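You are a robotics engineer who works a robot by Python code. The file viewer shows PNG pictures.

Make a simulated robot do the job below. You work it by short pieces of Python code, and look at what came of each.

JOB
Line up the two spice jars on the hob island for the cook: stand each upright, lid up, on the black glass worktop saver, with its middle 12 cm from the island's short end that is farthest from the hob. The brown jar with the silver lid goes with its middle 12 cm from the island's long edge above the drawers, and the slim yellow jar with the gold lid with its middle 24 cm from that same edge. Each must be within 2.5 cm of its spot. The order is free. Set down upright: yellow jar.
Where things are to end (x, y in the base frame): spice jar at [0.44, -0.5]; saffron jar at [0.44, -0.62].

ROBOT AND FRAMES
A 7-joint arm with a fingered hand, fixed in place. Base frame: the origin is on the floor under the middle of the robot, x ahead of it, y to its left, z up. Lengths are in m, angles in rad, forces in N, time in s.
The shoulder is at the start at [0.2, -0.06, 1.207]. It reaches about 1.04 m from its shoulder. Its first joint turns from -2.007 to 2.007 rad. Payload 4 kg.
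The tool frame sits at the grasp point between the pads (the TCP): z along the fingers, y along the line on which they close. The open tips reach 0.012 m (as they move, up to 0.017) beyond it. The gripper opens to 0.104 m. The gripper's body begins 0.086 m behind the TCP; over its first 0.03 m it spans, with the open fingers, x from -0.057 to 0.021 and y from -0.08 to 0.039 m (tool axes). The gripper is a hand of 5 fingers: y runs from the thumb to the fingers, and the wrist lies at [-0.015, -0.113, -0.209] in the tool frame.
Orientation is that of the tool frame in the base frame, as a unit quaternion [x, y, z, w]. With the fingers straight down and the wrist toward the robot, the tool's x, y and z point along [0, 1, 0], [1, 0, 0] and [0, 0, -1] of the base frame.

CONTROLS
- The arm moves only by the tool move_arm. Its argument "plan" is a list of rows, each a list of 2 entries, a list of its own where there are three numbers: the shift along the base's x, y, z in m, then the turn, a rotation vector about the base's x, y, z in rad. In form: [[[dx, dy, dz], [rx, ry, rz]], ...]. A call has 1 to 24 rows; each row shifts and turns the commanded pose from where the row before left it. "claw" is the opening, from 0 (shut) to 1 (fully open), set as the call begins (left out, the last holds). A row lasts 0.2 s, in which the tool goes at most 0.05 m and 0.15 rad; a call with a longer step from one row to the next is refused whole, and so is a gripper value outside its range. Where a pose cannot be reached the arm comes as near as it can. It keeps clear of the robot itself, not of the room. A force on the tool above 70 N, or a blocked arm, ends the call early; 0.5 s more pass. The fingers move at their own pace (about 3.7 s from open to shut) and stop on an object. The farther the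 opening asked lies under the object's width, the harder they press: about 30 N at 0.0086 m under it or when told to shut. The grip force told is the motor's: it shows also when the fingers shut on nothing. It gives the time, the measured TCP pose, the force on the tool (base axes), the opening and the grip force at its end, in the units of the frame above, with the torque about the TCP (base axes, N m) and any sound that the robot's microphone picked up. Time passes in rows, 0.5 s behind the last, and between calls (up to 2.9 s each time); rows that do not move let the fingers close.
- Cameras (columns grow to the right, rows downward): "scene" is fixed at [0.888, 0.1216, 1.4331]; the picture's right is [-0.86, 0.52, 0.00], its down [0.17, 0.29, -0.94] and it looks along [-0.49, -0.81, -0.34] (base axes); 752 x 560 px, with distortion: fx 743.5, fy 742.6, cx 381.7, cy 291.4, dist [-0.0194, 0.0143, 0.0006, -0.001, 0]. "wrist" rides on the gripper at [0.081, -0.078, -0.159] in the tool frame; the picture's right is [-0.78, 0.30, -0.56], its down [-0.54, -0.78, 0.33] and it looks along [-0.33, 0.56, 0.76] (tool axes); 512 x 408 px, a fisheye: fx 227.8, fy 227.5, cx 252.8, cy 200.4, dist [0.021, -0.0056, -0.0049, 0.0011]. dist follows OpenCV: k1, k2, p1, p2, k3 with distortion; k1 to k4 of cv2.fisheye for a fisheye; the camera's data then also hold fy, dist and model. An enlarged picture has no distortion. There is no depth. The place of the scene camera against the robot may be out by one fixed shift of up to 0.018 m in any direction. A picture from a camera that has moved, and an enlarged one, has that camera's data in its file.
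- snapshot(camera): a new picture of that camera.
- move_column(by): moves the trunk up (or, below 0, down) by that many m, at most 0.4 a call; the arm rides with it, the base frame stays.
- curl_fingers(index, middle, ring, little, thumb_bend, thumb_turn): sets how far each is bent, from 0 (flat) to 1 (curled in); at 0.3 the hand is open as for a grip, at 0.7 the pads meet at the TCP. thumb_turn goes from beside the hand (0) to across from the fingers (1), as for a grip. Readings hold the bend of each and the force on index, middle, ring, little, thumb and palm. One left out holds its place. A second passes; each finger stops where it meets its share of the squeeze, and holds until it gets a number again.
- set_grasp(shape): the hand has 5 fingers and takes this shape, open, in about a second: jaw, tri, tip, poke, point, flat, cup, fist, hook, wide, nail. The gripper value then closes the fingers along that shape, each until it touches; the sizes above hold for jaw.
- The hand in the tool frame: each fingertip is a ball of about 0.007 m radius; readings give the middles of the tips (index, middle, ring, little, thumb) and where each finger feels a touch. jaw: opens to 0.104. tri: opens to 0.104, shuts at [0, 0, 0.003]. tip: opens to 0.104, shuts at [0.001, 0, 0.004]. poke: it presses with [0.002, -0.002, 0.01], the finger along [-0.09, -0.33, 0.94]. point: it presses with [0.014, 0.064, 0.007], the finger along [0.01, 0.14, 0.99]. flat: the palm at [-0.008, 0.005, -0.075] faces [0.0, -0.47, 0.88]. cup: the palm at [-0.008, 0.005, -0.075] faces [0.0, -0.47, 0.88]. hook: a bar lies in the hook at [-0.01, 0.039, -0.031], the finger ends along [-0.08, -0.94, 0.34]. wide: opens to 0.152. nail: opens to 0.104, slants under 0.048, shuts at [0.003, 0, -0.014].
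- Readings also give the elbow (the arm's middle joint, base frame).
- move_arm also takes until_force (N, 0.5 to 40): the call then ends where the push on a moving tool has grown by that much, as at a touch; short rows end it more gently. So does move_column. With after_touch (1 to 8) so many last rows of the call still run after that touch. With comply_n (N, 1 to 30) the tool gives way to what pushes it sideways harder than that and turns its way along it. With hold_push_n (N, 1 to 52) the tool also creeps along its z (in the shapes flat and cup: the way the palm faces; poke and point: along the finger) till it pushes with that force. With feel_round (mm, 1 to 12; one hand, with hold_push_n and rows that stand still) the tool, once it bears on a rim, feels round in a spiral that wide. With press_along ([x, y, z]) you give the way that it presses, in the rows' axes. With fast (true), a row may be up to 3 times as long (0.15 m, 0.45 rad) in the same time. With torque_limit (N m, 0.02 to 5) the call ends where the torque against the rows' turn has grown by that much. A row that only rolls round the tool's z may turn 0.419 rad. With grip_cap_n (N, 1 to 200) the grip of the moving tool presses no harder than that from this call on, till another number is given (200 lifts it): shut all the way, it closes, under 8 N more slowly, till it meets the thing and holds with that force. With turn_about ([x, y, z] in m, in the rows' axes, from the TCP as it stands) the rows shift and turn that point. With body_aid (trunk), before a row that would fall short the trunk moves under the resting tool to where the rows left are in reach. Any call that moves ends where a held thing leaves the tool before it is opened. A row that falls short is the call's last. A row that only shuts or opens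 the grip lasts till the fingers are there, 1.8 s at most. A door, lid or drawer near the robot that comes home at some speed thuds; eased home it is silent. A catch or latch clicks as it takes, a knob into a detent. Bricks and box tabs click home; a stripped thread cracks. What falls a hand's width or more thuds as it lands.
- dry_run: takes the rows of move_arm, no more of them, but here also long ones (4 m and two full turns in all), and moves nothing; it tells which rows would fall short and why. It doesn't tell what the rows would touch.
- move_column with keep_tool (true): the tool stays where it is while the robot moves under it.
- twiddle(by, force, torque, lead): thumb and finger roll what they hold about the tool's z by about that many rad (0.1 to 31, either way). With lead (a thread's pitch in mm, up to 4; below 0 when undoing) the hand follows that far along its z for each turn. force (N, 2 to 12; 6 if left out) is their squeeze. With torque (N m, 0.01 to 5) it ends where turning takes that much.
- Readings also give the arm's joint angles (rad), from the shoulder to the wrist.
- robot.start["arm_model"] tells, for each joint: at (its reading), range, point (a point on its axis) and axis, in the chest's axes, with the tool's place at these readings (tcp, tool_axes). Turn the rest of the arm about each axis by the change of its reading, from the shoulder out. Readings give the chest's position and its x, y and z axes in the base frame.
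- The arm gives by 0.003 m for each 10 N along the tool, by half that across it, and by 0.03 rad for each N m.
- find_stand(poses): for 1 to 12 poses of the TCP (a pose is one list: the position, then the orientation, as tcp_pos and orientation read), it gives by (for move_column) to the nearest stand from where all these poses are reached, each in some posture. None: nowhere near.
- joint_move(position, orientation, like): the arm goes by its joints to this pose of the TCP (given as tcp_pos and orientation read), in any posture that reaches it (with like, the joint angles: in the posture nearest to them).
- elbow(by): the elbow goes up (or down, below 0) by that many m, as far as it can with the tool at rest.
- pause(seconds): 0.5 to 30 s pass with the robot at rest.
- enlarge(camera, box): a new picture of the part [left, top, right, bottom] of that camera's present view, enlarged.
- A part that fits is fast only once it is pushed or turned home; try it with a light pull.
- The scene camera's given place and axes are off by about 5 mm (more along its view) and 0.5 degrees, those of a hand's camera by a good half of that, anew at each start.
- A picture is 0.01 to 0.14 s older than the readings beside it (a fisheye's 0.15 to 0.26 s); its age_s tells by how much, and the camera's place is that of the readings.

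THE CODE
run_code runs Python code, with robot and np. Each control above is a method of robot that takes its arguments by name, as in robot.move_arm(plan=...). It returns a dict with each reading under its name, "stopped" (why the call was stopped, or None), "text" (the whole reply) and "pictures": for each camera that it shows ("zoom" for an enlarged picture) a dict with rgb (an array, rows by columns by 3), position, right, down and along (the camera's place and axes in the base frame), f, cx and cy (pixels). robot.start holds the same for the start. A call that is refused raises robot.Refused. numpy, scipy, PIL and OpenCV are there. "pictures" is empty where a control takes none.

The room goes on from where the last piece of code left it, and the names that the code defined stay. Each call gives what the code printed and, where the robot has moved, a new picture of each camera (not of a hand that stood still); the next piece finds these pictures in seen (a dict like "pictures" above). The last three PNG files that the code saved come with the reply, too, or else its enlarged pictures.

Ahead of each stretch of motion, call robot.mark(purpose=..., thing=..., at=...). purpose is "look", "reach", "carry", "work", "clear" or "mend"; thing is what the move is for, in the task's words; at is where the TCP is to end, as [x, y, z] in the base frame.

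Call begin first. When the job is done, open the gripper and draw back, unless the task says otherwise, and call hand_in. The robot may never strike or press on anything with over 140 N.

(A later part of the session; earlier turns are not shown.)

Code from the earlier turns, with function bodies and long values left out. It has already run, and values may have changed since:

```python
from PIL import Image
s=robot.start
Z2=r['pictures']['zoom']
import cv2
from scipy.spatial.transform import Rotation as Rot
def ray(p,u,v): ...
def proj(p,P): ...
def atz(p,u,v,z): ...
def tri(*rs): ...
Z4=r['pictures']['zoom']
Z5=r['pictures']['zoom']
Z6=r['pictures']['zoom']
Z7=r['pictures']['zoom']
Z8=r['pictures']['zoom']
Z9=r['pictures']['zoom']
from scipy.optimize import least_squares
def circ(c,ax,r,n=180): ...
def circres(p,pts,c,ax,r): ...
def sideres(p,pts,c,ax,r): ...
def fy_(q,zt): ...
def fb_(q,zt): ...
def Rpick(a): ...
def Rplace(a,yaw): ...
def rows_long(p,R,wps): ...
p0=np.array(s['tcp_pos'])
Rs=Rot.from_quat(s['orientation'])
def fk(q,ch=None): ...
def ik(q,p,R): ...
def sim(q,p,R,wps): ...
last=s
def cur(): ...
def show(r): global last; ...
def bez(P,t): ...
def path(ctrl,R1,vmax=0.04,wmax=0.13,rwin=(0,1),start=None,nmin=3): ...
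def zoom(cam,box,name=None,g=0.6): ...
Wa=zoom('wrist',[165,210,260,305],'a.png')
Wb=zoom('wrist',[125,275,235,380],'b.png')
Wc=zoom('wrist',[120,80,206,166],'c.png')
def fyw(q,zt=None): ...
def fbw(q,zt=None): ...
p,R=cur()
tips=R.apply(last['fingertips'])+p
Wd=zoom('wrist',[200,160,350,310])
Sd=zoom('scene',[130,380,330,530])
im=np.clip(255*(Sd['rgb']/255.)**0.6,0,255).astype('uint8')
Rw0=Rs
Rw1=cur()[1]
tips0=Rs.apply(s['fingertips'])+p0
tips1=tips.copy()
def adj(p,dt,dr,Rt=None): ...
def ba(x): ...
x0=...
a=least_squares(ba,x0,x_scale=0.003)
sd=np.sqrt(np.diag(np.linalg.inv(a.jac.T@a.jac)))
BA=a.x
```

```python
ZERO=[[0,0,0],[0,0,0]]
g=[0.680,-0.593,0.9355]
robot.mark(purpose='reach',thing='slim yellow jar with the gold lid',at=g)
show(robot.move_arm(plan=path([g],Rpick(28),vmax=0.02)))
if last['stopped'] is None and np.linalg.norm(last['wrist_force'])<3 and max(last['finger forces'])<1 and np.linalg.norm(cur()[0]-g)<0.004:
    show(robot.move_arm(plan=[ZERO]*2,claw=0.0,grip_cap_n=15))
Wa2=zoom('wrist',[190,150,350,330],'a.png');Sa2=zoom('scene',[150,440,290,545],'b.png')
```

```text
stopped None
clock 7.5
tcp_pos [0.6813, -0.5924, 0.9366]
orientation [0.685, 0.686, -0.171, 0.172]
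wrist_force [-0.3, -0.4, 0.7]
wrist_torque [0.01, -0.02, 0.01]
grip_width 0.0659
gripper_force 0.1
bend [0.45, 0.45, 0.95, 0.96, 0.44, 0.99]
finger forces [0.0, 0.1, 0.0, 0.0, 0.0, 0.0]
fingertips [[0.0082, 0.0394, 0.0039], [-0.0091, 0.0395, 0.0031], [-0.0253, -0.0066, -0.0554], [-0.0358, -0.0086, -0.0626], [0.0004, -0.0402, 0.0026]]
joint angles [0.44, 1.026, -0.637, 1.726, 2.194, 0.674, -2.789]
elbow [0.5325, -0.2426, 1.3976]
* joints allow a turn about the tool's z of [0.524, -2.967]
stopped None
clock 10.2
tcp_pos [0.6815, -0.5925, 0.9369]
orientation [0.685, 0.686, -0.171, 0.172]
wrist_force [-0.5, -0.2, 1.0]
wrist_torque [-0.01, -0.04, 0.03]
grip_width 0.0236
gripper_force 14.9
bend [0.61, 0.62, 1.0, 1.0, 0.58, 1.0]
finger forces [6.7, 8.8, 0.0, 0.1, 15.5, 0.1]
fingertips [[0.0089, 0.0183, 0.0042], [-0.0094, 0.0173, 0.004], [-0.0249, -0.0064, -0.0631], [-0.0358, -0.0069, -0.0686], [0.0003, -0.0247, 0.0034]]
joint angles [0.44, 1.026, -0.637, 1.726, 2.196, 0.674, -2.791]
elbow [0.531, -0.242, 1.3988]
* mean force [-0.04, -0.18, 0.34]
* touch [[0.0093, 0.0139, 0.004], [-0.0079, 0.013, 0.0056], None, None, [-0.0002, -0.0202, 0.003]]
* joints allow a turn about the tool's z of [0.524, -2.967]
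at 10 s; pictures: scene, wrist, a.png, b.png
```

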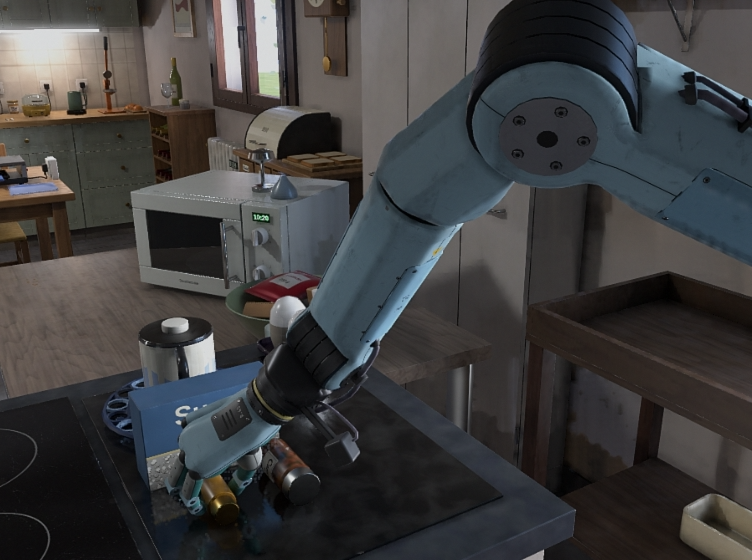

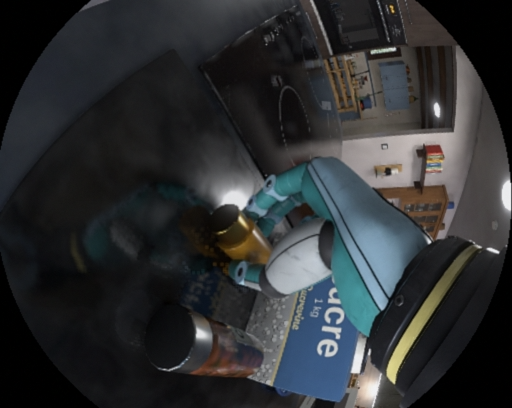

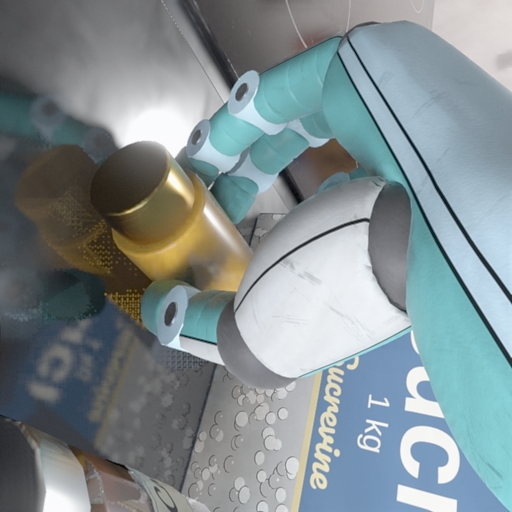

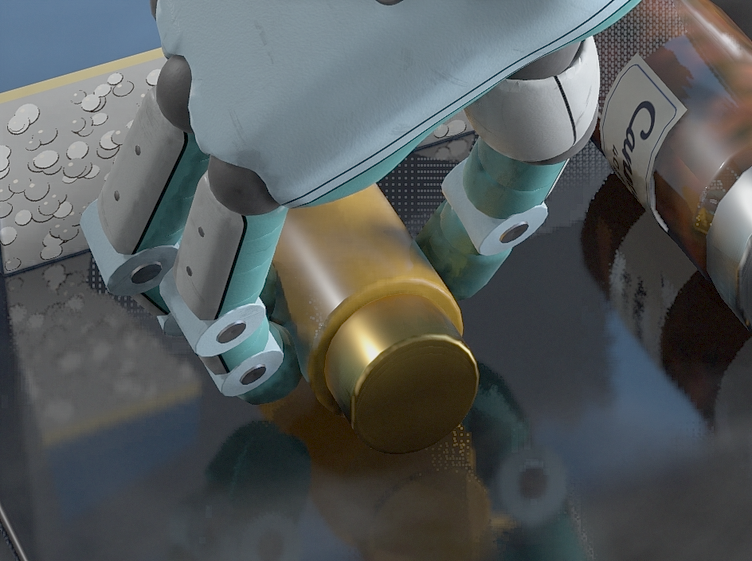

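```python
Sc=lambda p:adj(p,BA[0:3],BA[3:6])
Wr=lambda p:adj(p,BA[6:9],BA[9:12],cur()[1])
YJ=dict(r=0.0169,L=0.0865,rl=0.0136);BJ=dict(r=0.0207,L=0.0923,rl=0.0206)
def fitjar(J,b0,ax0,obs):
    ax0=np.array(ax0,float);e1=np.cross(ax0,[1,0,0]);e1/=np.linalg.norm(e1);e2=np.cross(ax0,e1)
    def un(x):
        ax=ax0+x[3]*e1+x[4]*e2;return x[:3],ax/np.linalg.norm(ax)
    def f(x):
        b,ax=un(x);o=[]
        for p,kind,pts in obs:
            o+= sideres(p,pts,b,ax,J['r']) if kind=='side' else circres(p,pts,b,ax,J['r']) if kind=='bot' else circres(p,pts,b+ax*J['L'],ax,J['rl'])
        return o
    a=least_squares(f,np.r_[b0,0,0],x_scale=[.001]*3+[.02]*2);print('res',np.abs(a.fun).max());return un(a.x)
b,ax=fitjar(YJ,[0.679,-0.64,0.933],[0,1,0],[(Wr(Wa2),'top',[(90,192),(100,163),(125,144),(150,141),(168,160),(158,187),(135,207),(108,215)]),(Wr(Wa2),'side',[(215,201),(245,241),(122,252),(148,277)]),(Sc(Sa2),'top',[(351,410),(370,363),(420,335),(460,341),(478,375),(460,425),(405,453),(365,440)]),(Sc(Sa2),'side',[(385,198),(445,287),(278,280),(305,355)])])
p,R=cur();bt=R.inv().apply(b-p);at=R.inv().apply(ax);print(b,ax,bt,at)
def upright(Rn,at):
    a=Rn.apply(at);v=np.cross(a,[0,0,1]);return Rot.from_rotvec(v/np.linalg.norm(v)*np.arccos(a[2]))*Rn
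ZG=0.9164
HP=np.array([[x,y,z] for x in(-0.058,0.024) for y in(-0.06,0,0.06) for z in(-0.03,-0.08,-0.129)]+[[x,y,0.011] for x in(-0.018,0.017) for y in(-0.05,0.05)]+[[0.081,-0.078,-0.159],[0.11,-0.078,-0.159],[-0.06,-0.113,-0.209],[0.03,-0.113,-0.209]])
OBS={'box':([0.565,-0.73,0.9],[0.736,-0.666,1.026]),'brown':([0.567,-0.638,0.9],[0.609,-0.546,0.958]),'eggs':([0.38,-1.0,0.9],[0.47,-0.79,1.04]),'top':([0.32,-1.1,0.5],[1.6,-0.38,ZG])}
def clear(pl,extra=None,start=None):
    p,R=start or cur();pts=HP if extra is None else np.vstack([HP,extra]);res={k:[] for k in OBS}
    for d,w in pl:
        p=p+d;R=Rot.from_rotvec(w)*R;X=R.apply(pts)+p
        for k,(l,h) in OBS.items(): res[k].append(np.linalg.norm(np.maximum(np.maximum(l-X,X-h),0),axis=1).min())
    for k in res: print(k,(np.array(res[k])*1000).round().astype(int))
Rp=upright(Rplace(28,-60),at);tp=np.array([0.44,-0.62,ZG+0.025])-Rp.apply(bt);print(tp)
pl=path([p+[0,0.02,0.11],[0.50,-0.56,1.07],tp],Rp,rwin=(0.1,0.97),wmax=0.14);print(len(pl))
jar=np.vstack([circ(bt+at*l,at,YJ['r'],12) for l in(0,0.04,YJ['L'])])
clear(pl,jar);print(robot.dry_run(plan=pl)['text'])
```

```text
res 0.0035891022879298105
[ 0.6739 -0.6394  0.9355] [ 0.0381  0.9991 -0.0185] [-0.0407 -0.0077  0.0233] [ 0.8901  0.0398 -0.4541]
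[ 0.441  -0.6262  0.9885]
20
box [27 29 31 33 35 37 40 42 42 39 33 30 40 45 56 60 67 75 81 84]
brown [12 15 18 14 14 23 25 26 29 31 33 40 52 64 74 80 87 93 97 99]
eggs [221 222 222 217 211 204 197 192 188 176 160 134 111  96  78  63  55  53
  53  52]
top [ 8 18 29 40 48 56 62 67 71 72 72 70 67 62 56 49 43 36 30 25]
every row is in reach
fingertips at the last pose, as now bent (base frame): [[0.455, -0.638, 0.995], [0.448, -0.642, 0.979], [0.377, -0.654, 0.995], [0.368, -0.659, 0.987], [0.429, -0.603, 0.986]]
at 10 s; pictures: scene, wrist
```

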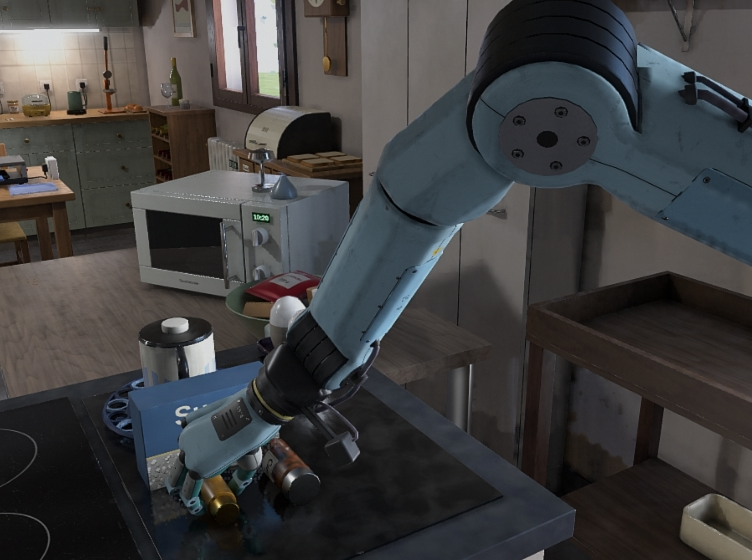

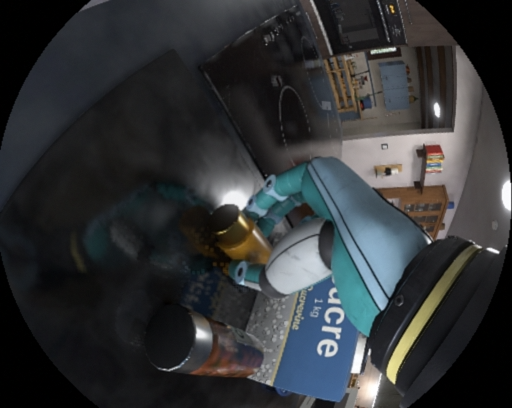

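```python
b,ax=fitjar(YJ,[0.679,-0.64,0.933],[0,1,0],[(Wr(Wa2),'top',[(90,192),(100,163),(125,144),(150,141),(168,160),(158,187),(135,207),(108,215)]),(Wr(Wa2),'side',[(215,201),(245,241),(122,252),(148,277)]),(Sc(Sa2),'top',[(351,410),(370,363),(420,335),(460,341),(478,375),(460,425),(405,453),(365,440)]),(Sc(Sa2),'side',[(385,198),(445,287)])])
p,R=cur();bt=R.inv().apply(b-p);at=R.inv().apply(ax);print(b,ax,bt,at)
Rp=upright(Rplace(28,-60),at);tp=np.array([0.44,-0.62,ZG+0.022])-Rp.apply(bt);print(tp)
pl=path([p+[0,0.03,0.14],[0.50,-0.55,1.08],tp],Rp,rwin=(0.1,0.97),wmax=0.14);print(len(pl))
clear(pl,jar)
robot.mark(purpose='carry',thing='slim yellow jar with the gold lid',at=(tp-[0,0,0.022]).tolist())
show(robot.move_arm(plan=pl))
Wa3=zoom('wrist',[190,150,350,330],'a.png')
u,v=proj(s['pictures']['scene'],tp)[0];Sa3=zoom('scene',[int(u-75),int(v-55),int(u+75),int(v+75)],'b.png')
```

```text
res 0.0011938748021009596
[ 0.6767 -0.6399  0.9333] [0.007  1.     0.0018] [-0.0401 -0.0049  0.0255] [ 0.8813  0.0088 -0.4724]
[ 0.4392 -0.6256  0.9859]
20
box [28 31 34 37 40 43 46 49 52 55 47 39 47 50 59 63 69 76 82 86]
brown [13 19 18 17 25 37 39 41 45 45 46 50 59 68 77 82 88 93 96 98]
eggs [222 223 223 220 215 209 204 199 196 186 171 144 120 103  84  67  58  55
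  55  53]
top [10 22 36 50 60 70 77 83 86 87 85 82 76 69 61 52 44 36 28 22]
stopped None
clock 14.9
tcp_pos [0.4383, -0.6252, 0.9857]
orientation [0.827, 0.222, 0.499, -0.133]
wrist_force [-0.6, 0.3, -0.7]
wrist_torque [0.03, 0.02, 0.0]
grip_width 0.0232
gripper_force 14.6
bend [0.61, 0.62, 1.0, 1.0, 0.58, 1.0]
finger forces [7.3, 7.7, 0.0, 0.0, 15.4, 0.1]
fingertips [[0.0089, 0.0183, 0.0042], [-0.0094, 0.0173, 0.004], [-0.0247, -0.0037, -0.0655], [-0.037, -0.0058, -0.0714], [0.0012, -0.0251, 0.0027]]
joint angles [1.264, 1.047, -0.386, 1.742, 1.799, 1.412, -1.414]
elbow [0.3032, -0.4329, 1.3866]
* touch [[0.009, 0.0143, 0.004], [-0.0083, 0.0129, 0.0066], None, None, [0.0008, -0.0199, 0.0033]]
* joints allow a turn about the tool's z of [2.793, -2.269]
at 15 s; pictures: scene, wrist, a.png, b.png
```

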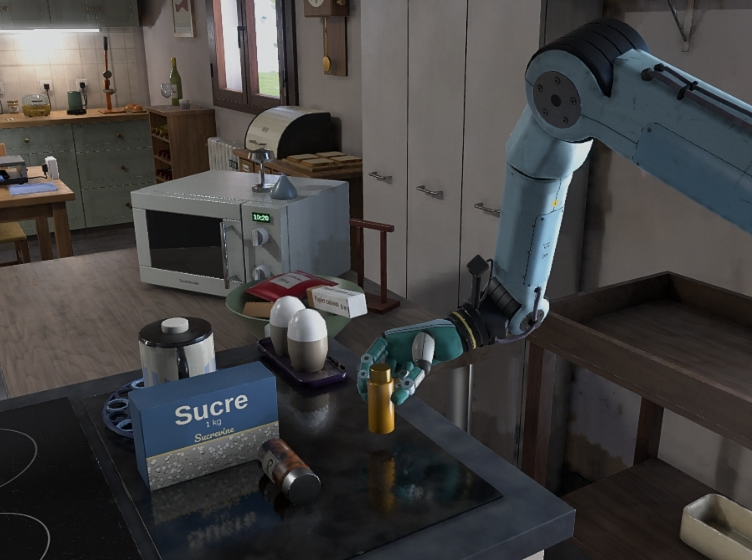

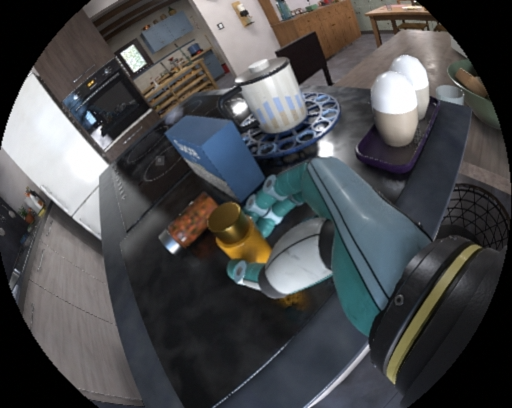

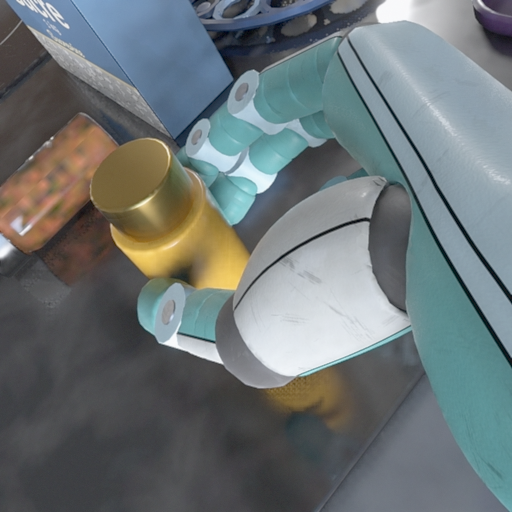

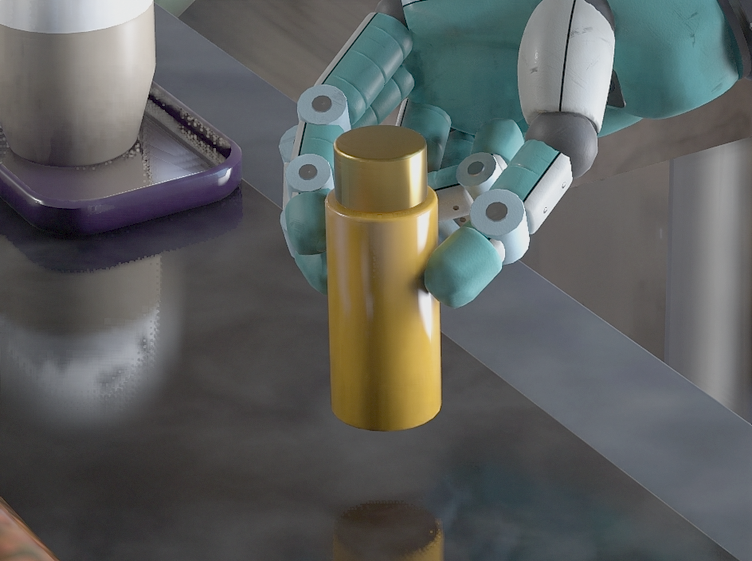

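```python
b,ax=fitjar(YJ,[0.44,-0.62,0.938],[0,0,1],[(Wr(Wa3),'top',[(90,190),(99,163),(124,142),(149,137),(168,157),(158,184),(135,205),(108,213)]),(Wr(Wa3),'side',[(215,205),(245,245),(121,250),(146,276)]),(Sc(Sa3),'top',[(334,145),(350,129),(380,125),(412,130),(427,144),(410,158),(380,163),(350,158)]),(Sc(Sa3),'side',[(325,215),(328,300),(332,400),(438,210),(440,320),(441,395)]),(Sc(Sa3),'bot',[(340,420),(360,428),(387,431),(415,427),(434,418)])])
p,R=cur();bt=R.inv().apply(b-p);at=R.inv().apply(ax);print(b,ax,bt,at)
```

```text
res 0.001717215532377768
[ 0.4396 -0.6181  0.9377] [ 0.0026 -0.0394  0.9992] [-0.0403 -0.0055  0.0266] [ 0.8756  0.037  -0.4816]
at 15 s; pictures: none, as the robot has not moved
```

```python
Rn=Rot.from_rotvec([-0.02,0,0])*R
tp=np.array([0.44,-0.62,ZG-0.005])-Rn.apply(bt)
robot.mark(purpose='carry',thing='slim yellow jar with the gold lid',at=(tp+[0,0,0.005]).tolist())
pl=path([tp],Rn,vmax=0.0045,rwin=(0,0.6));print(len(pl))
show(robot.move_arm(plan=pl,until_force=2.0))
Sa4=zoom('scene',[310,345,460,475],'b.png')
```

```text
8
stopped stopped in row 8: the force on the tool changed by as much as was asked; the commanded pose now lies on the row's line, as far along as the tool got
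clock 17.0
tcp_pos [0.4372, -0.6254, 0.9642]
orientation [0.829, 0.227, 0.496, -0.124]
wrist_force [0.2, 0.5, -0.7]
wrist_torque [-0.01, -0.02, -0.02]
grip_width 0.0249
gripper_force 15.3
bend [0.62, 0.63, 1.0, 1.0, 0.56, 1.0]
finger forces [7.9, 7.7, 0.1, 0.1, 16.3, 0.0]
fingertips [[0.0093, 0.0171, 0.004], [-0.0098, 0.0162, 0.004], [-0.0247, -0.0037, -0.0655], [-0.037, -0.0058, -0.0714], [0.0012, -0.0251, 0.0027]]
joint angles [1.262, 1.091, -0.387, 1.724, 1.827, 1.419, -1.452]
elbow [0.3053, -0.4384, 1.3707]
* touch [[0.0093, 0.0129, 0.0039], [-0.0078, 0.0119, 0.0053], None, None, [0.002, -0.0216, 0.0042]]
* joints allow a turn about the tool's z of [2.967, -2.269]
* stopped in row 8 the force on the tool changed by as much as was asked; the commanded pose now lies on the row's line, as far along as the tool got
at 17 s; pictures: scene, wrist, b.png
```

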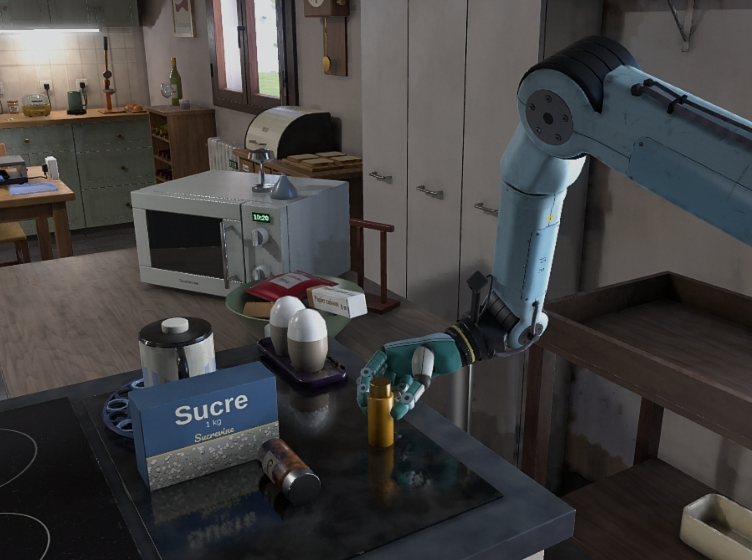

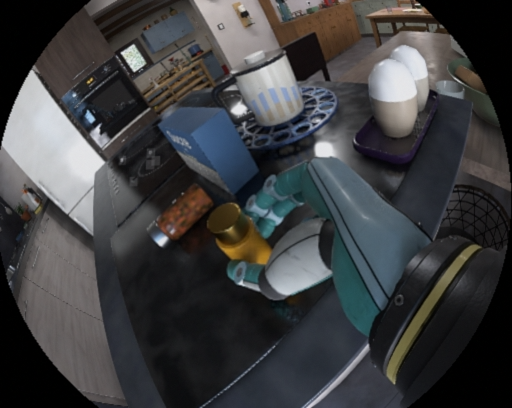

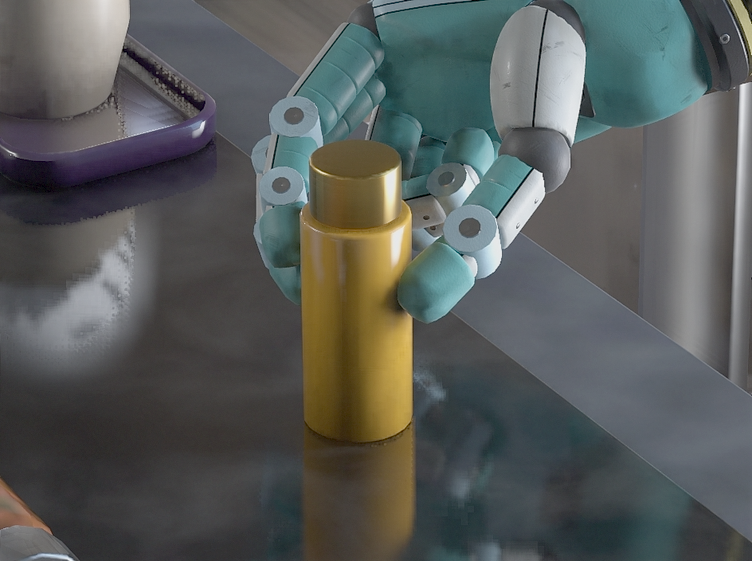

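```python
robot.mark(purpose='clear',thing='slim yellow jar with the gold lid',at=cur()[0].tolist())
show(robot.move_arm(plan=[ZERO],claw=0.7))
OBS['yellow']=([0.423,-0.637,0.9],[0.457,-0.603,1.003])
p,R=cur();pre=np.array([0.589,-0.556,1.005])
pl=path([p+[-0.05,-0.02,0.14],[0.54,-0.52,1.14],pre],Rpick(28),rwin=(0.15,0.95),wmax=0.145,vmax=0.045);print(len(pl))
fing=np.array([[x,y,z] for z in np.linspace(-0.08,0.004,9) for x,y in((0.008,0.043),(-0.009,0.043),(0,-0.044))]+[[x,y,z] for x in(-0.025,-0.04) for y,z in((-0.007,-0.055),(0.01,-0.035),(0.03,-0.03))])
clear(pl,fing)
q,S=p.copy(),R;o=[]
for d,w in pl:
    q=q+d;S=Rot.from_rotvec(w)*S;X=S.apply(fing)+q
    o.append(np.hypot(np.maximum(np.hypot(X[:,0]-0.439,X[:,1]+0.619)-0.017,0),np.maximum(X[:,2]-1.003,0)).min()-0.008)
print((np.array(o)*1000).round());print(robot.dry_run(plan=pl)['text'])
```

```text
stopped None
clock 19.1
tcp_pos [0.4374, -0.625, 0.9641]
orientation [0.83, 0.226, 0.494, -0.127]
wrist_force [0.3, -1.1, 0.8]
wrist_torque [-0.01, -0.02, 0.0]
grip_width 0.0729
gripper_force 0.2
bend [0.42, 0.42, 0.95, 0.96, 0.43, 0.99]
finger forces [0.1, 0.0, 0.1, 0.0, 0.0, 0.1]
fingertips [[0.0087, 0.0434, 0.0043], [-0.009, 0.0433, 0.0042], [-0.0246, -0.0071, -0.0562], [-0.0358, -0.0083, -0.0618], [-0.0007, -0.0452, 0.0029]]
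joint angles [1.26, 1.091, -0.386, 1.726, 1.827, 1.419, -1.452]
elbow [0.3053, -0.4384, 1.3707]
* mean force [0.06, -0.07, 0.05]
* joints allow a turn about the tool's z of [2.967, -2.269]
21
box [90 93 96 97 97 96 96 95 91 88 87 88 90 93 95 95 94 94 93 85 80]
brown [ 98 105 112 121 127 130 133 135 136 136 135 132 127 120 108  94  79  65
  53  46  41]
eggs [ 56  58  59  61  59  66  78  98 112 129 147 168 187 198 207 210 210 211
 211 208 206]
top [ 19  31  44  59  75  93 111 124 134 141 146 148 148 143 134 124 112 101
  90  79  71]
yellow [ 5 17 20 23 30 34 40 48 55 63 69 72 73 74 76 77 78 80 82 84 86]
[15. 17. 18. 21. 24. 34. 47. 57. 65. 72. 78. 82. 86. 89. 91. 92. 93. 93.
 94. 96. 97.]
every row is in reach
fingertips at the last pose, as now bent (base frame): [[0.632, -0.551, 0.998], [0.633, -0.567, 1.006], [0.583, -0.553, 1.067], [0.582, -0.56, 1.077], [0.544, -0.559, 1.003]]
at 19 s; pictures: scene, wrist
```

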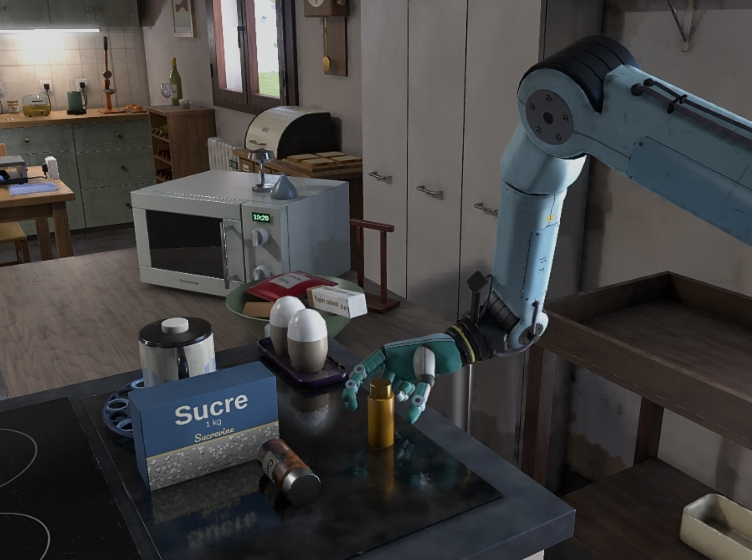

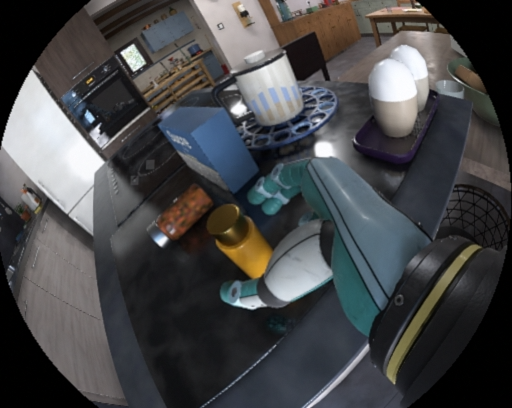

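```python
robot.mark(purpose='reach',thing='brown jar with the silver lid',at=[0.589,-0.588,0.9385])
show(robot.move_arm(plan=pl))
u,v=proj(Wr(last['pictures']['wrist']),[0.588,-0.59,0.937])[0]
Wb2=zoom('wrist',[int(u-55),int(v-55),int(u+55),int(v+55)]);im=np.clip(255*(Wb2['rgb']/255.)**0.6,0,255).astype('uint8')
for l in(0,0.0923):
    for u,v in proj(Wr(Wb2),circ(np.array([0.588-0.005*l,-0.638+l,ZG+0.0207]),[0,1,0],0.0207,40)): cv2.circle(im,(int(u),int(v)),1,(0,255,0),-1)
Image.fromarray(im).save('a.png')
```

```text
stopped None
clock 24.0
tcp_pos [0.5894, -0.5571, 1.0045]
orientation [0.683, 0.69, -0.17, 0.172]
wrist_force [-0.3, 0.5, -0.3]
wrist_torque [-0.02, 0.0, 0.0]
grip_width 0.073
gripper_force 0.0
bend [0.42, 0.42, 0.95, 0.96, 0.43, 0.99]
finger forces [0.0, 0.0, 0.0, 0.1, 0.0, 0.0]
fingertips [[0.0087, 0.0434, 0.0043], [-0.009, 0.0433, 0.0042], [-0.0255, -0.0067, -0.056], [-0.0358, -0.0083, -0.0618], [-0.0007, -0.0452, 0.0029]]
joint angles [0.464, 0.785, -0.674, 2.018, 2.124, 0.745, -2.932]
elbow [0.4742, -0.2273, 1.4864]
* joints allow a turn about the tool's z of [0.698, -3.316]
Traceback (most recent call last):
  File "code16", line 4, in <module>
    u,v=proj(Wr(last['pictures']['wrist']),[0.588,-0.59,0.937])[0]
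                ~~~~~~~~~~~~~~~~^^^^^^^^^
KeyError: 'wrist'
at 24 s; pictures: scene, wrist
```

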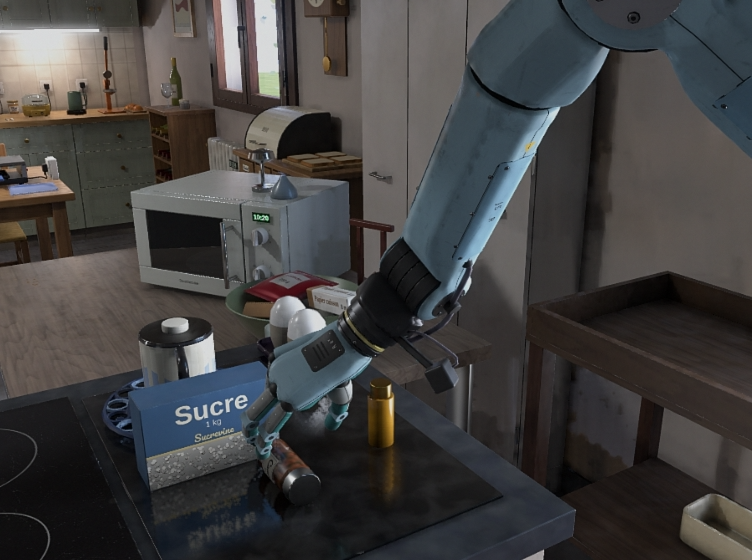

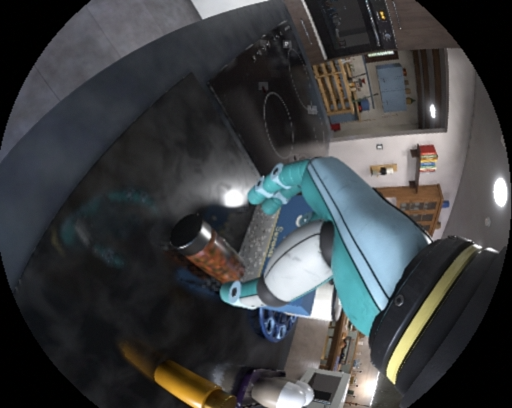

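```python
Wb2=zoom('wrist',[155,195,265,305]);im=np.clip(255*(Wb2['rgb']/255.)**0.6,0,255).astype('uint8')
for l in(0,0.0923):
    for u,v in proj(Wr(Wb2),circ(np.array([0.588-0.005*l,-0.638+l,ZG+0.0207]),[0,1,0],0.0207,40)): cv2.circle(im,(int(u),int(v)),1,(0,255,0),-1)
Image.fromarray(im).save('a.png')
g=[0.589,-0.588,0.9385];pl=path([g],Rpick(28),vmax=0.02);clear(pl)
```

```text
box [71 61 52 45 41]
brown [34 28 21  5  0]
eggs [200 193 186 179 175]
top [61 46 29 13  4]
yellow [85 79 74 72 72]
at 24 s; pictures: a.png
```

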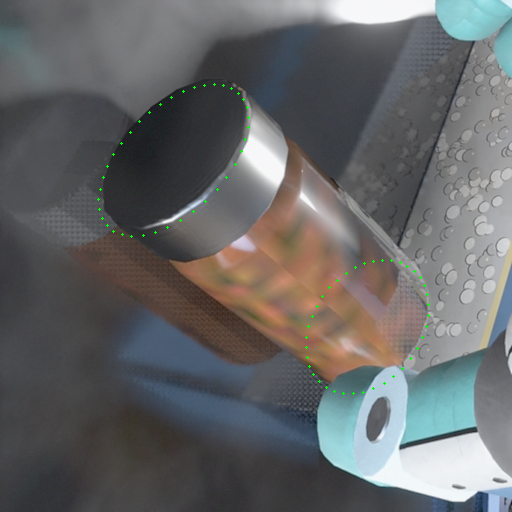

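```python
g=[0.589,-0.590,0.9392]
robot.mark(purpose='reach',thing='brown jar with the silver lid',at=g)
show(robot.move_arm(plan=path([g],Rpick(28),vmax=0.02)))
if last['stopped'] is None and np.linalg.norm(last['wrist_force'])<3 and max(last['finger forces'])<1 and np.linalg.norm(cur()[0]-g)<0.004:
    show(robot.move_arm(plan=[ZERO]*2,claw=0.0,grip_cap_n=17))
Wb3=zoom('wrist',[190,150,350,330],'a.png');Sb3=zoom('scene',[220,420,360,525],'b.png')
```

```text
stopped None
clock 25.5
tcp_pos [0.5884, -0.5899, 0.9395]
orientation [0.685, 0.686, -0.173, 0.172]
wrist_force [0.1, 0.0, 0.4]
wrist_torque [-0.01, -0.02, 0.0]
grip_width 0.0729
gripper_force 0.0
bend [0.42, 0.42, 0.95, 0.96, 0.43, 0.99]
finger forces [0.0, 0.3, 0.0, 0.1, 0.0, 0.0]
fingertips [[0.009, 0.0435, 0.0037], [-0.009, 0.0433, 0.0042], [-0.0255, -0.0067, -0.056], [-0.0358, -0.0083, -0.0618], [-0.0007, -0.0452, 0.0029]]
joint angles [0.41, 1.047, -0.817, 1.916, 2.234, 0.92, -2.864]
elbow [0.5385, -0.2392, 1.3953]
* touch [None, [-0.0091, 0.0594, -0.004], None, None, None]
* joints allow a turn about the tool's z of [0.698, -3.316]
stopped None
clock 29.0
tcp_pos [0.5885, -0.5899, 0.9395]
orientation [0.686, 0.686, -0.174, 0.171]
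wrist_force [0.4, -0.5, 0.2]
wrist_torque [0.01, -0.02, 0.02]
grip_width 0.0001
gripper_force 2.6
bend [0.71, 0.71, 0.97, 0.99, 0.71, 1.0]
finger forces [0.0, 0.0, 0.0, 0.1, 0.0, 0.1]
fingertips [[0.0084, 0.0023, 0.004], [-0.0089, 0.0021, 0.0023], [-0.0251, -0.0074, -0.0589], [-0.0364, -0.0083, -0.0655], [0.0007, -0.0061, 0.0016]]
joint angles [0.41, 1.047, -0.817, 1.916, 2.234, 0.918, -2.862]
elbow [0.5358, -0.2392, 1.3951]
* mean force [-0.05, -0.02, -0.06]
* joints allow a turn about the tool's z of [0.698, -3.316]
at 29 s; pictures: scene, wrist, a.png, b.png
```

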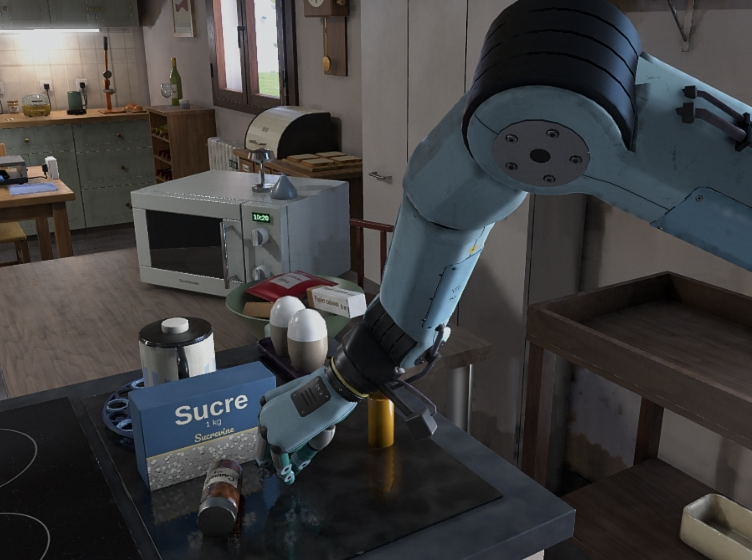

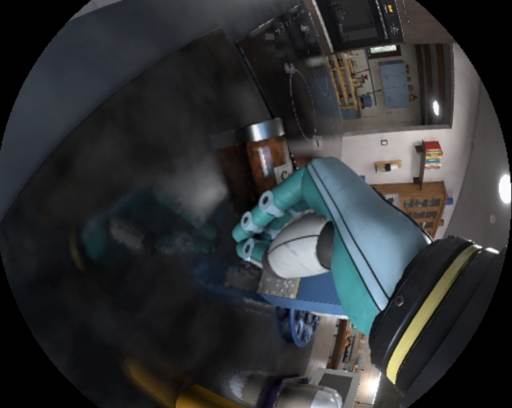

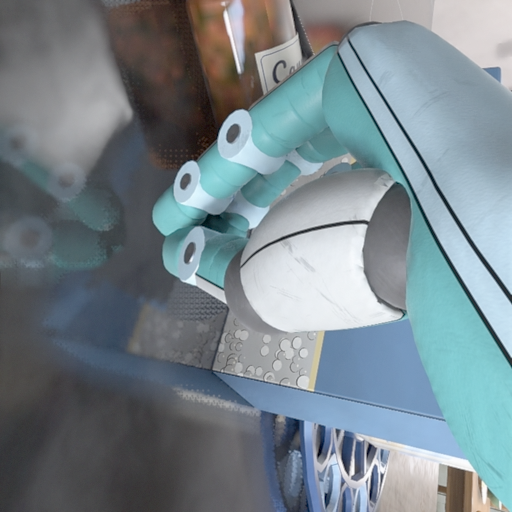

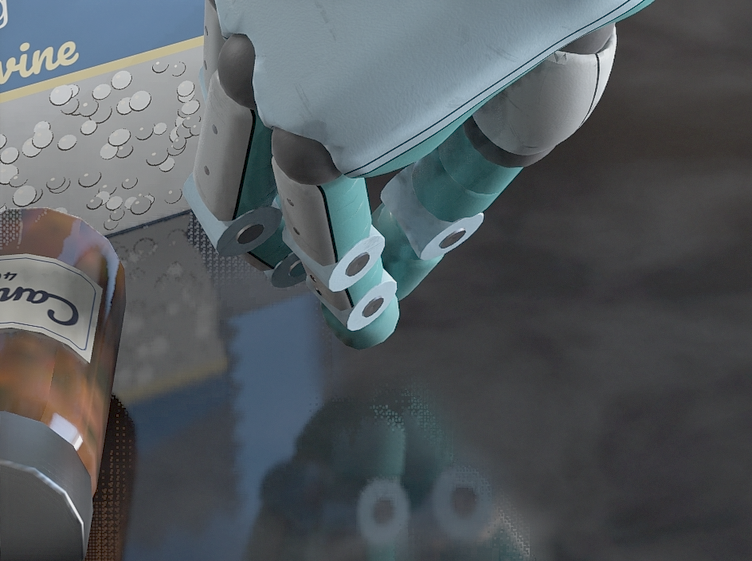

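```python
Sb4=zoom('scene',[170,450,280,545],'a.png');Wb4=zoom('wrist',[220,105,320,205],'b.png');Sb5=zoom('scene',[110,340,420,560],'c.png')
Sb4b=zoom('scene',[170,450,280,545])
d=np.abs(cv2.GaussianBlur(Sb4['rgb'].astype(float),(0,0),2)-cv2.GaussianBlur(Sb4b['rgb'].astype(float),(0,0),2));print(d.max(),d.mean())
```

```text
1.2915584050673203 0.2054226779857043
at 29 s; pictures: a.png, b.png, c.png
```

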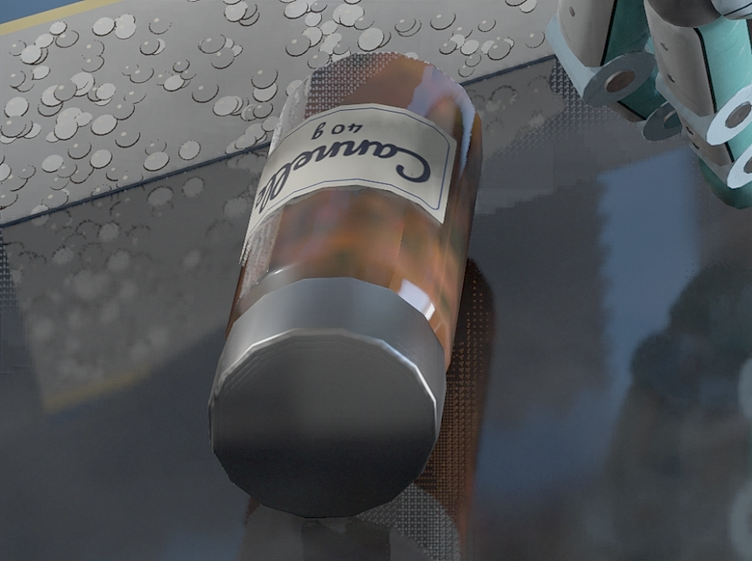

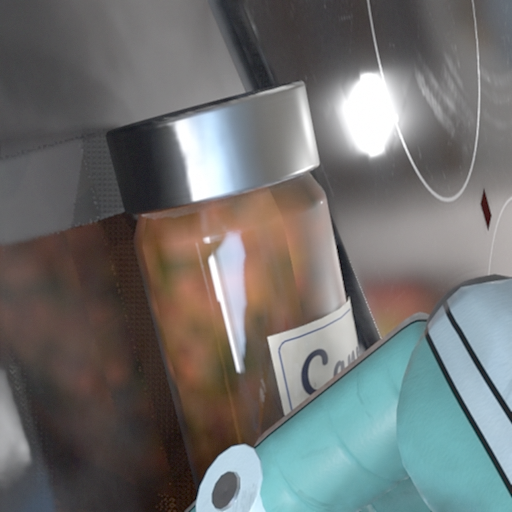

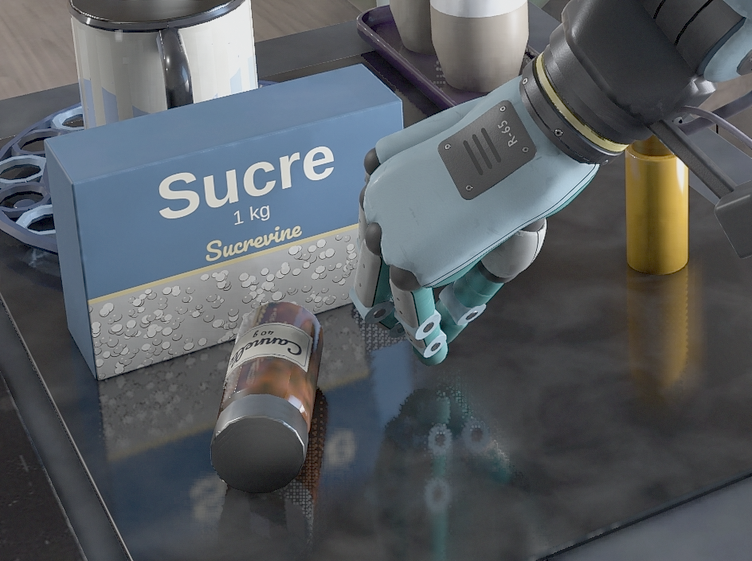

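```python
def fl(x):
    ax=np.array([np.sin(x[2]),np.cos(x[2]),0]);b=np.array([x[0],x[1],ZG+0.0207]);r=0.0207;S=Sc(Sb4);W=Wr(Wb4)
    return circres(S,[(208,410),(222,370),(285,333),(350,331),(410,362),(439,420),(410,485),(340,517),(270,508),(225,475)],b+ax*0.0923,ax,r)+sideres(S,[(232,305),(265,165),(478,190),(455,330)],b,ax,r)+circres(S,[(320,68),(380,52),(440,68)],b,ax,r)+sideres(W,[(140,260),(185,440),(331,225),(355,315)],b,ax,r)
a=least_squares(fl,[0.65,-0.63,0.5]);print(a.x,np.abs(a.fun).max())
th=a.x[2];axb=np.array([np.sin(th),np.cos(th),0]);bb=np.array([a.x[0],a.x[1],ZG+0.0207])
print(proj(Wr(Wb4),bb+axb*0.0923))
p,R=cur()
for tilt in (28,22,18):
    Rg=Rot.from_rotvec([0,0,-th])*Rpick(tilt);g=bb+axb*0.048+[0,0,0.002];print(tilt,g)
    w=[(p+[0.01,0.02,0.06],R),(g+axb*0.02+[0,0,0.06],Rg),(g,Rg)]
    sim(last['joint angles'],p,R,w)
    print(robot.dry_run(plan=rows_long(p,R,w))['text'])
```

```text
[ 0.6537 -0.6237  0.4582] 0.002137980083309017
[[197.1339 106.4581]]
28 [ 0.675  -0.5806  0.9391]
[ 0.5985 -0.5699  0.9995] [ 0.34  0.91 -0.86  1.97  2.13  0.85 -2.79] elbow [ 0.52 -0.21  1.44] wrist [ 0.49 -0.48  1.19]
[ 0.6838 -0.5627  0.9991] [ 0.2   0.94 -0.76  1.79  2.28  0.29 -2.4 ] elbow [ 0.55 -0.16  1.44] wrist [ 0.62 -0.44  1.19]
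[ 0.675  -0.5806  0.9391] [ 0.21  1.1  -0.81  1.75  2.41  0.4  -2.44] elbow [ 0.58 -0.17  1.38] wrist [ 0.61 -0.45  1.13]
every row is in reach
fingertips at the last pose, as now bent (base frame): [[0.68, -0.576, 0.932], [0.673, -0.59, 0.941], [0.672, -0.573, 1.004], [0.668, -0.579, 1.014], [0.67, -0.579, 0.938]]
22 [ 0.675  -0.5806  0.9391]
[ 0.5985 -0.5699  0.9995] [ 0.34  0.91 -0.86  1.97  2.13  0.85 -2.79] elbow [ 0.52 -0.21  1.44] wrist [ 0.49 -0.48  1.19]
[ 0.6838 -0.5627  0.9991] [ 0.28  0.9  -0.69  1.77  2.08  0.32 -2.22] elbow [ 0.53 -0.18  1.45] wrist [ 0.61 -0.45  1.2 ]
[ 0.675  -0.5806  0.9391] [ 0.29  1.05 -0.74  1.73  2.24  0.42 -2.3 ] elbow [ 0.56 -0.19  1.39] wrist [ 0.6  -0.47  1.14]
every row is in reach
fingertips at the last pose, as now bent (base frame): [[0.68, -0.576, 0.933], [0.673, -0.59, 0.94], [0.669, -0.579, 1.004], [0.664, -0.586, 1.013], [0.67, -0.579, 0.938]]
18 [ 0.675  -0.5806  0.9391]
[ 0.5985 -0.5699  0.9995] [ 0.34  0.91 -0.86  1.97  2.13  0.85 -2.79] elbow [ 0.52 -0.21  1.44] wrist [ 0.49 -0.48  1.19]
[ 0.6838 -0.5627  0.9991] [ 0.32  0.89 -0.67  1.76  1.95  0.36 -2.08] elbow [ 0.52 -0.19  1.45] wrist [ 0.6  -0.47  1.2 ]
[ 0.675  -0.5806  0.9391] [ 0.34  1.03 -0.71  1.72  2.13  0.45 -2.2 ] elbow [ 0.55 -0.21  1.4 ] wrist [ 0.6  -0.49  1.14]
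every row is in reach
fingertips at the last pose, as now bent (base frame): [[0.681, -0.575, 0.933], [0.673, -0.59, 0.94], [0.667, -0.583, 1.004], [0.662, -0.59, 1.013], [0.67, -0.579, 0.938]]
at 29 s; pictures: scene, wrist
```

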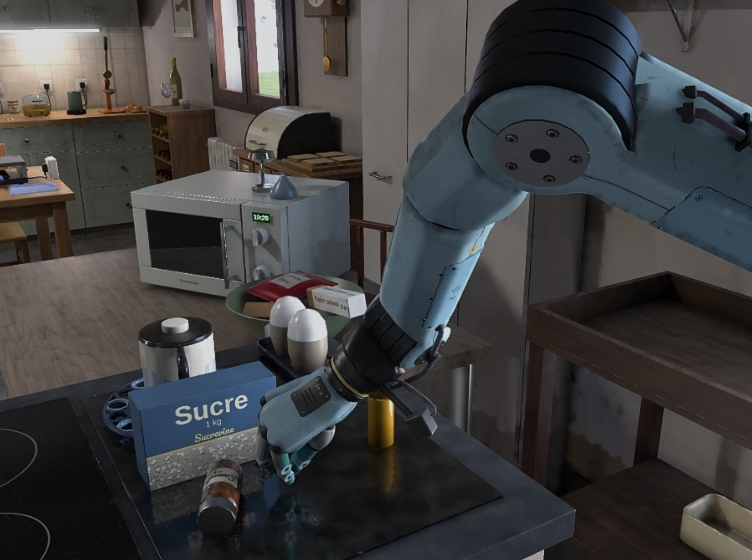

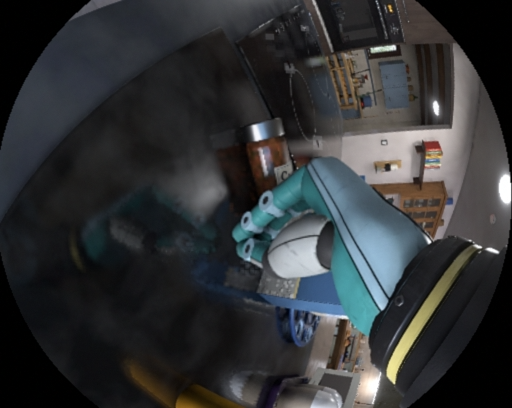

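```python
Rg=Rot.from_rotvec([0,0,-th])*Rpick(26);g=bb+axb*0.048+[0,0,0.002]
pre=g+axb*0.015+[0,0,0.05]
pl=path([p+[0,0.02,0.08],pre+[-0.03,0,0.04],pre],Rg,vmax=0.018,rwin=(0.15,0.95),nmin=11);print(len(pl))
OBS['brown']=([0.635,-0.633,0.9],[0.713,-0.532,0.958]);clear(pl)
robot.mark(purpose='mend',thing='brown jar with the silver lid',at=g.tolist())
show(robot.move_arm(plan=pl,claw=0.72))
def overlay(name):
    W=zoom('wrist',[160,170,300,310]);im=np.clip(255*(W['rgb']/255.)**0.6,0,255).astype('uint8')
    for l in(0,0.0923):
        for u,v in proj(Wr(W),circ(bb+axb*l,axb,0.0207,40)): cv2.circle(im,(int(u),int(v)),1,(0,255,0),-1)
    Image.fromarray(im).save(name);return W
Wb5=overlay('a.png')
```

```text
11
box [42 46 48 53 57 59 58 54 48 43 40]
brown [ 0  0  6 20 30 36 36 32 27 19 14]
eggs [176 180 188 197 208 220 231 240 248 254 256]
top [16 31 47 62 72 77 78 74 68 61 55]
yellow [ 72  76  84  96 109 123 136 145 153 158 161]
stopped None
clock 31.9
tcp_pos [0.6839, -0.5685, 0.9892]
orientation [0.827, 0.516, -0.189, 0.118]
wrist_force [-0.6, 0.1, 0.9]
wrist_torque [-0.01, 0.05, -0.02]
grip_width 0.0751
gripper_force 0.0
bend [0.41, 0.42, 0.95, 0.96, 0.41, 0.99]
finger forces [0.0, 0.1, 0.0, 0.0, 0.0, 0.1]
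fingertips [[0.0075, 0.0449, 0.0045], [-0.0087, 0.0444, 0.0048], [-0.0241, -0.0071, -0.0548], [-0.0364, -0.0089, -0.0613], [0.0002, -0.0462, 0.0024]]
joint angles [0.22, 0.951, -0.763, 1.78, 2.215, 0.333, -2.323]
elbow [0.5453, -0.1656, 1.4284]
* joints allow a turn about the tool's z of [6.109, -2.793]
at 32 s; pictures: scene, wrist, a.png
```

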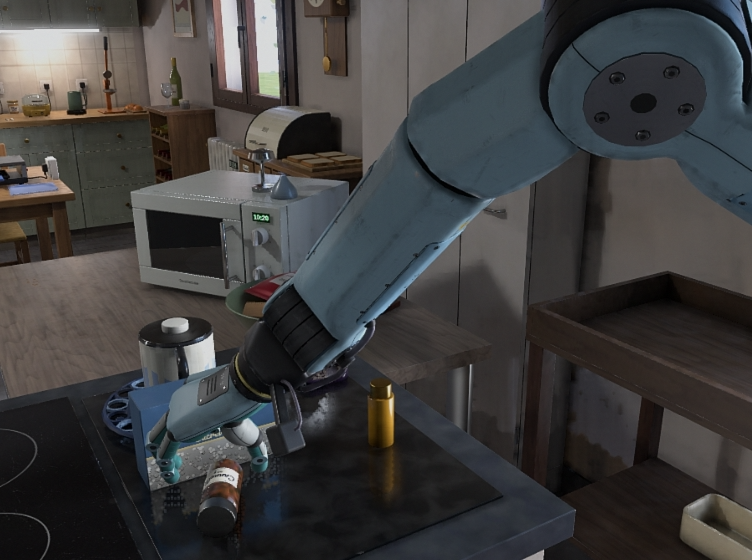

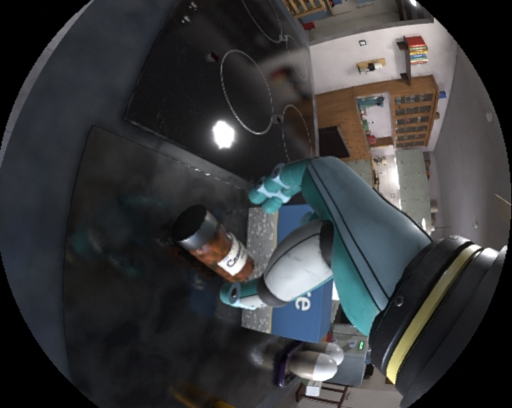

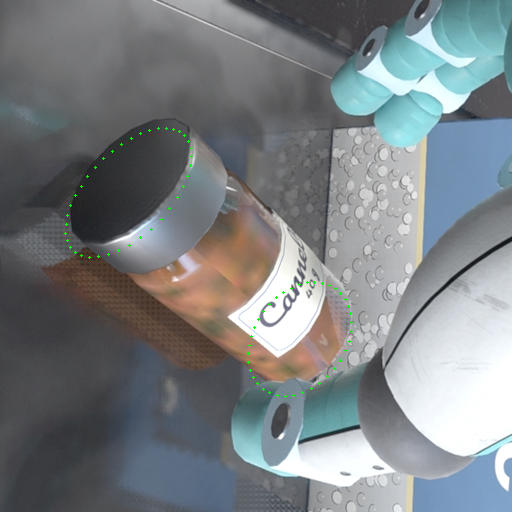

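```python
g=bb+axb*0.048+[0,0,0.002]+Rg.apply([0,0.002,0])
robot.mark(purpose='reach',thing='brown jar with the silver lid',at=g.tolist())
show(robot.move_arm(plan=path([g],Rg,vmax=0.014)))
Wb6=overlay('a.png')
```

```text
stopped None
clock 33.5
tcp_pos [0.6753, -0.5791, 0.9394]
orientation [0.829, 0.511, -0.193, 0.119]
wrist_force [0.6, -0.6, 0.3]
wrist_torque [0.03, -0.02, 0.01]
grip_width 0.0751
gripper_force 0.0
bend [0.41, 0.42, 0.95, 0.96, 0.41, 0.99]
finger forces [0.0, 0.0, 0.1, 0.1, 0.0, 0.0]
fingertips [[0.0075, 0.0449, 0.0045], [-0.0087, 0.0444, 0.0048], [-0.0241, -0.0071, -0.0548], [-0.0364, -0.0089, -0.0613], [0.0002, -0.0462, 0.0024]]
joint angles [0.222, 1.082, -0.798, 1.754, 2.347, 0.407, -2.377]
elbow [0.573, -0.1716, 1.3833]
* joints allow a turn about the tool's z of [6.109, -2.793]
at 33 s; pictures: scene, wrist, a.png
```

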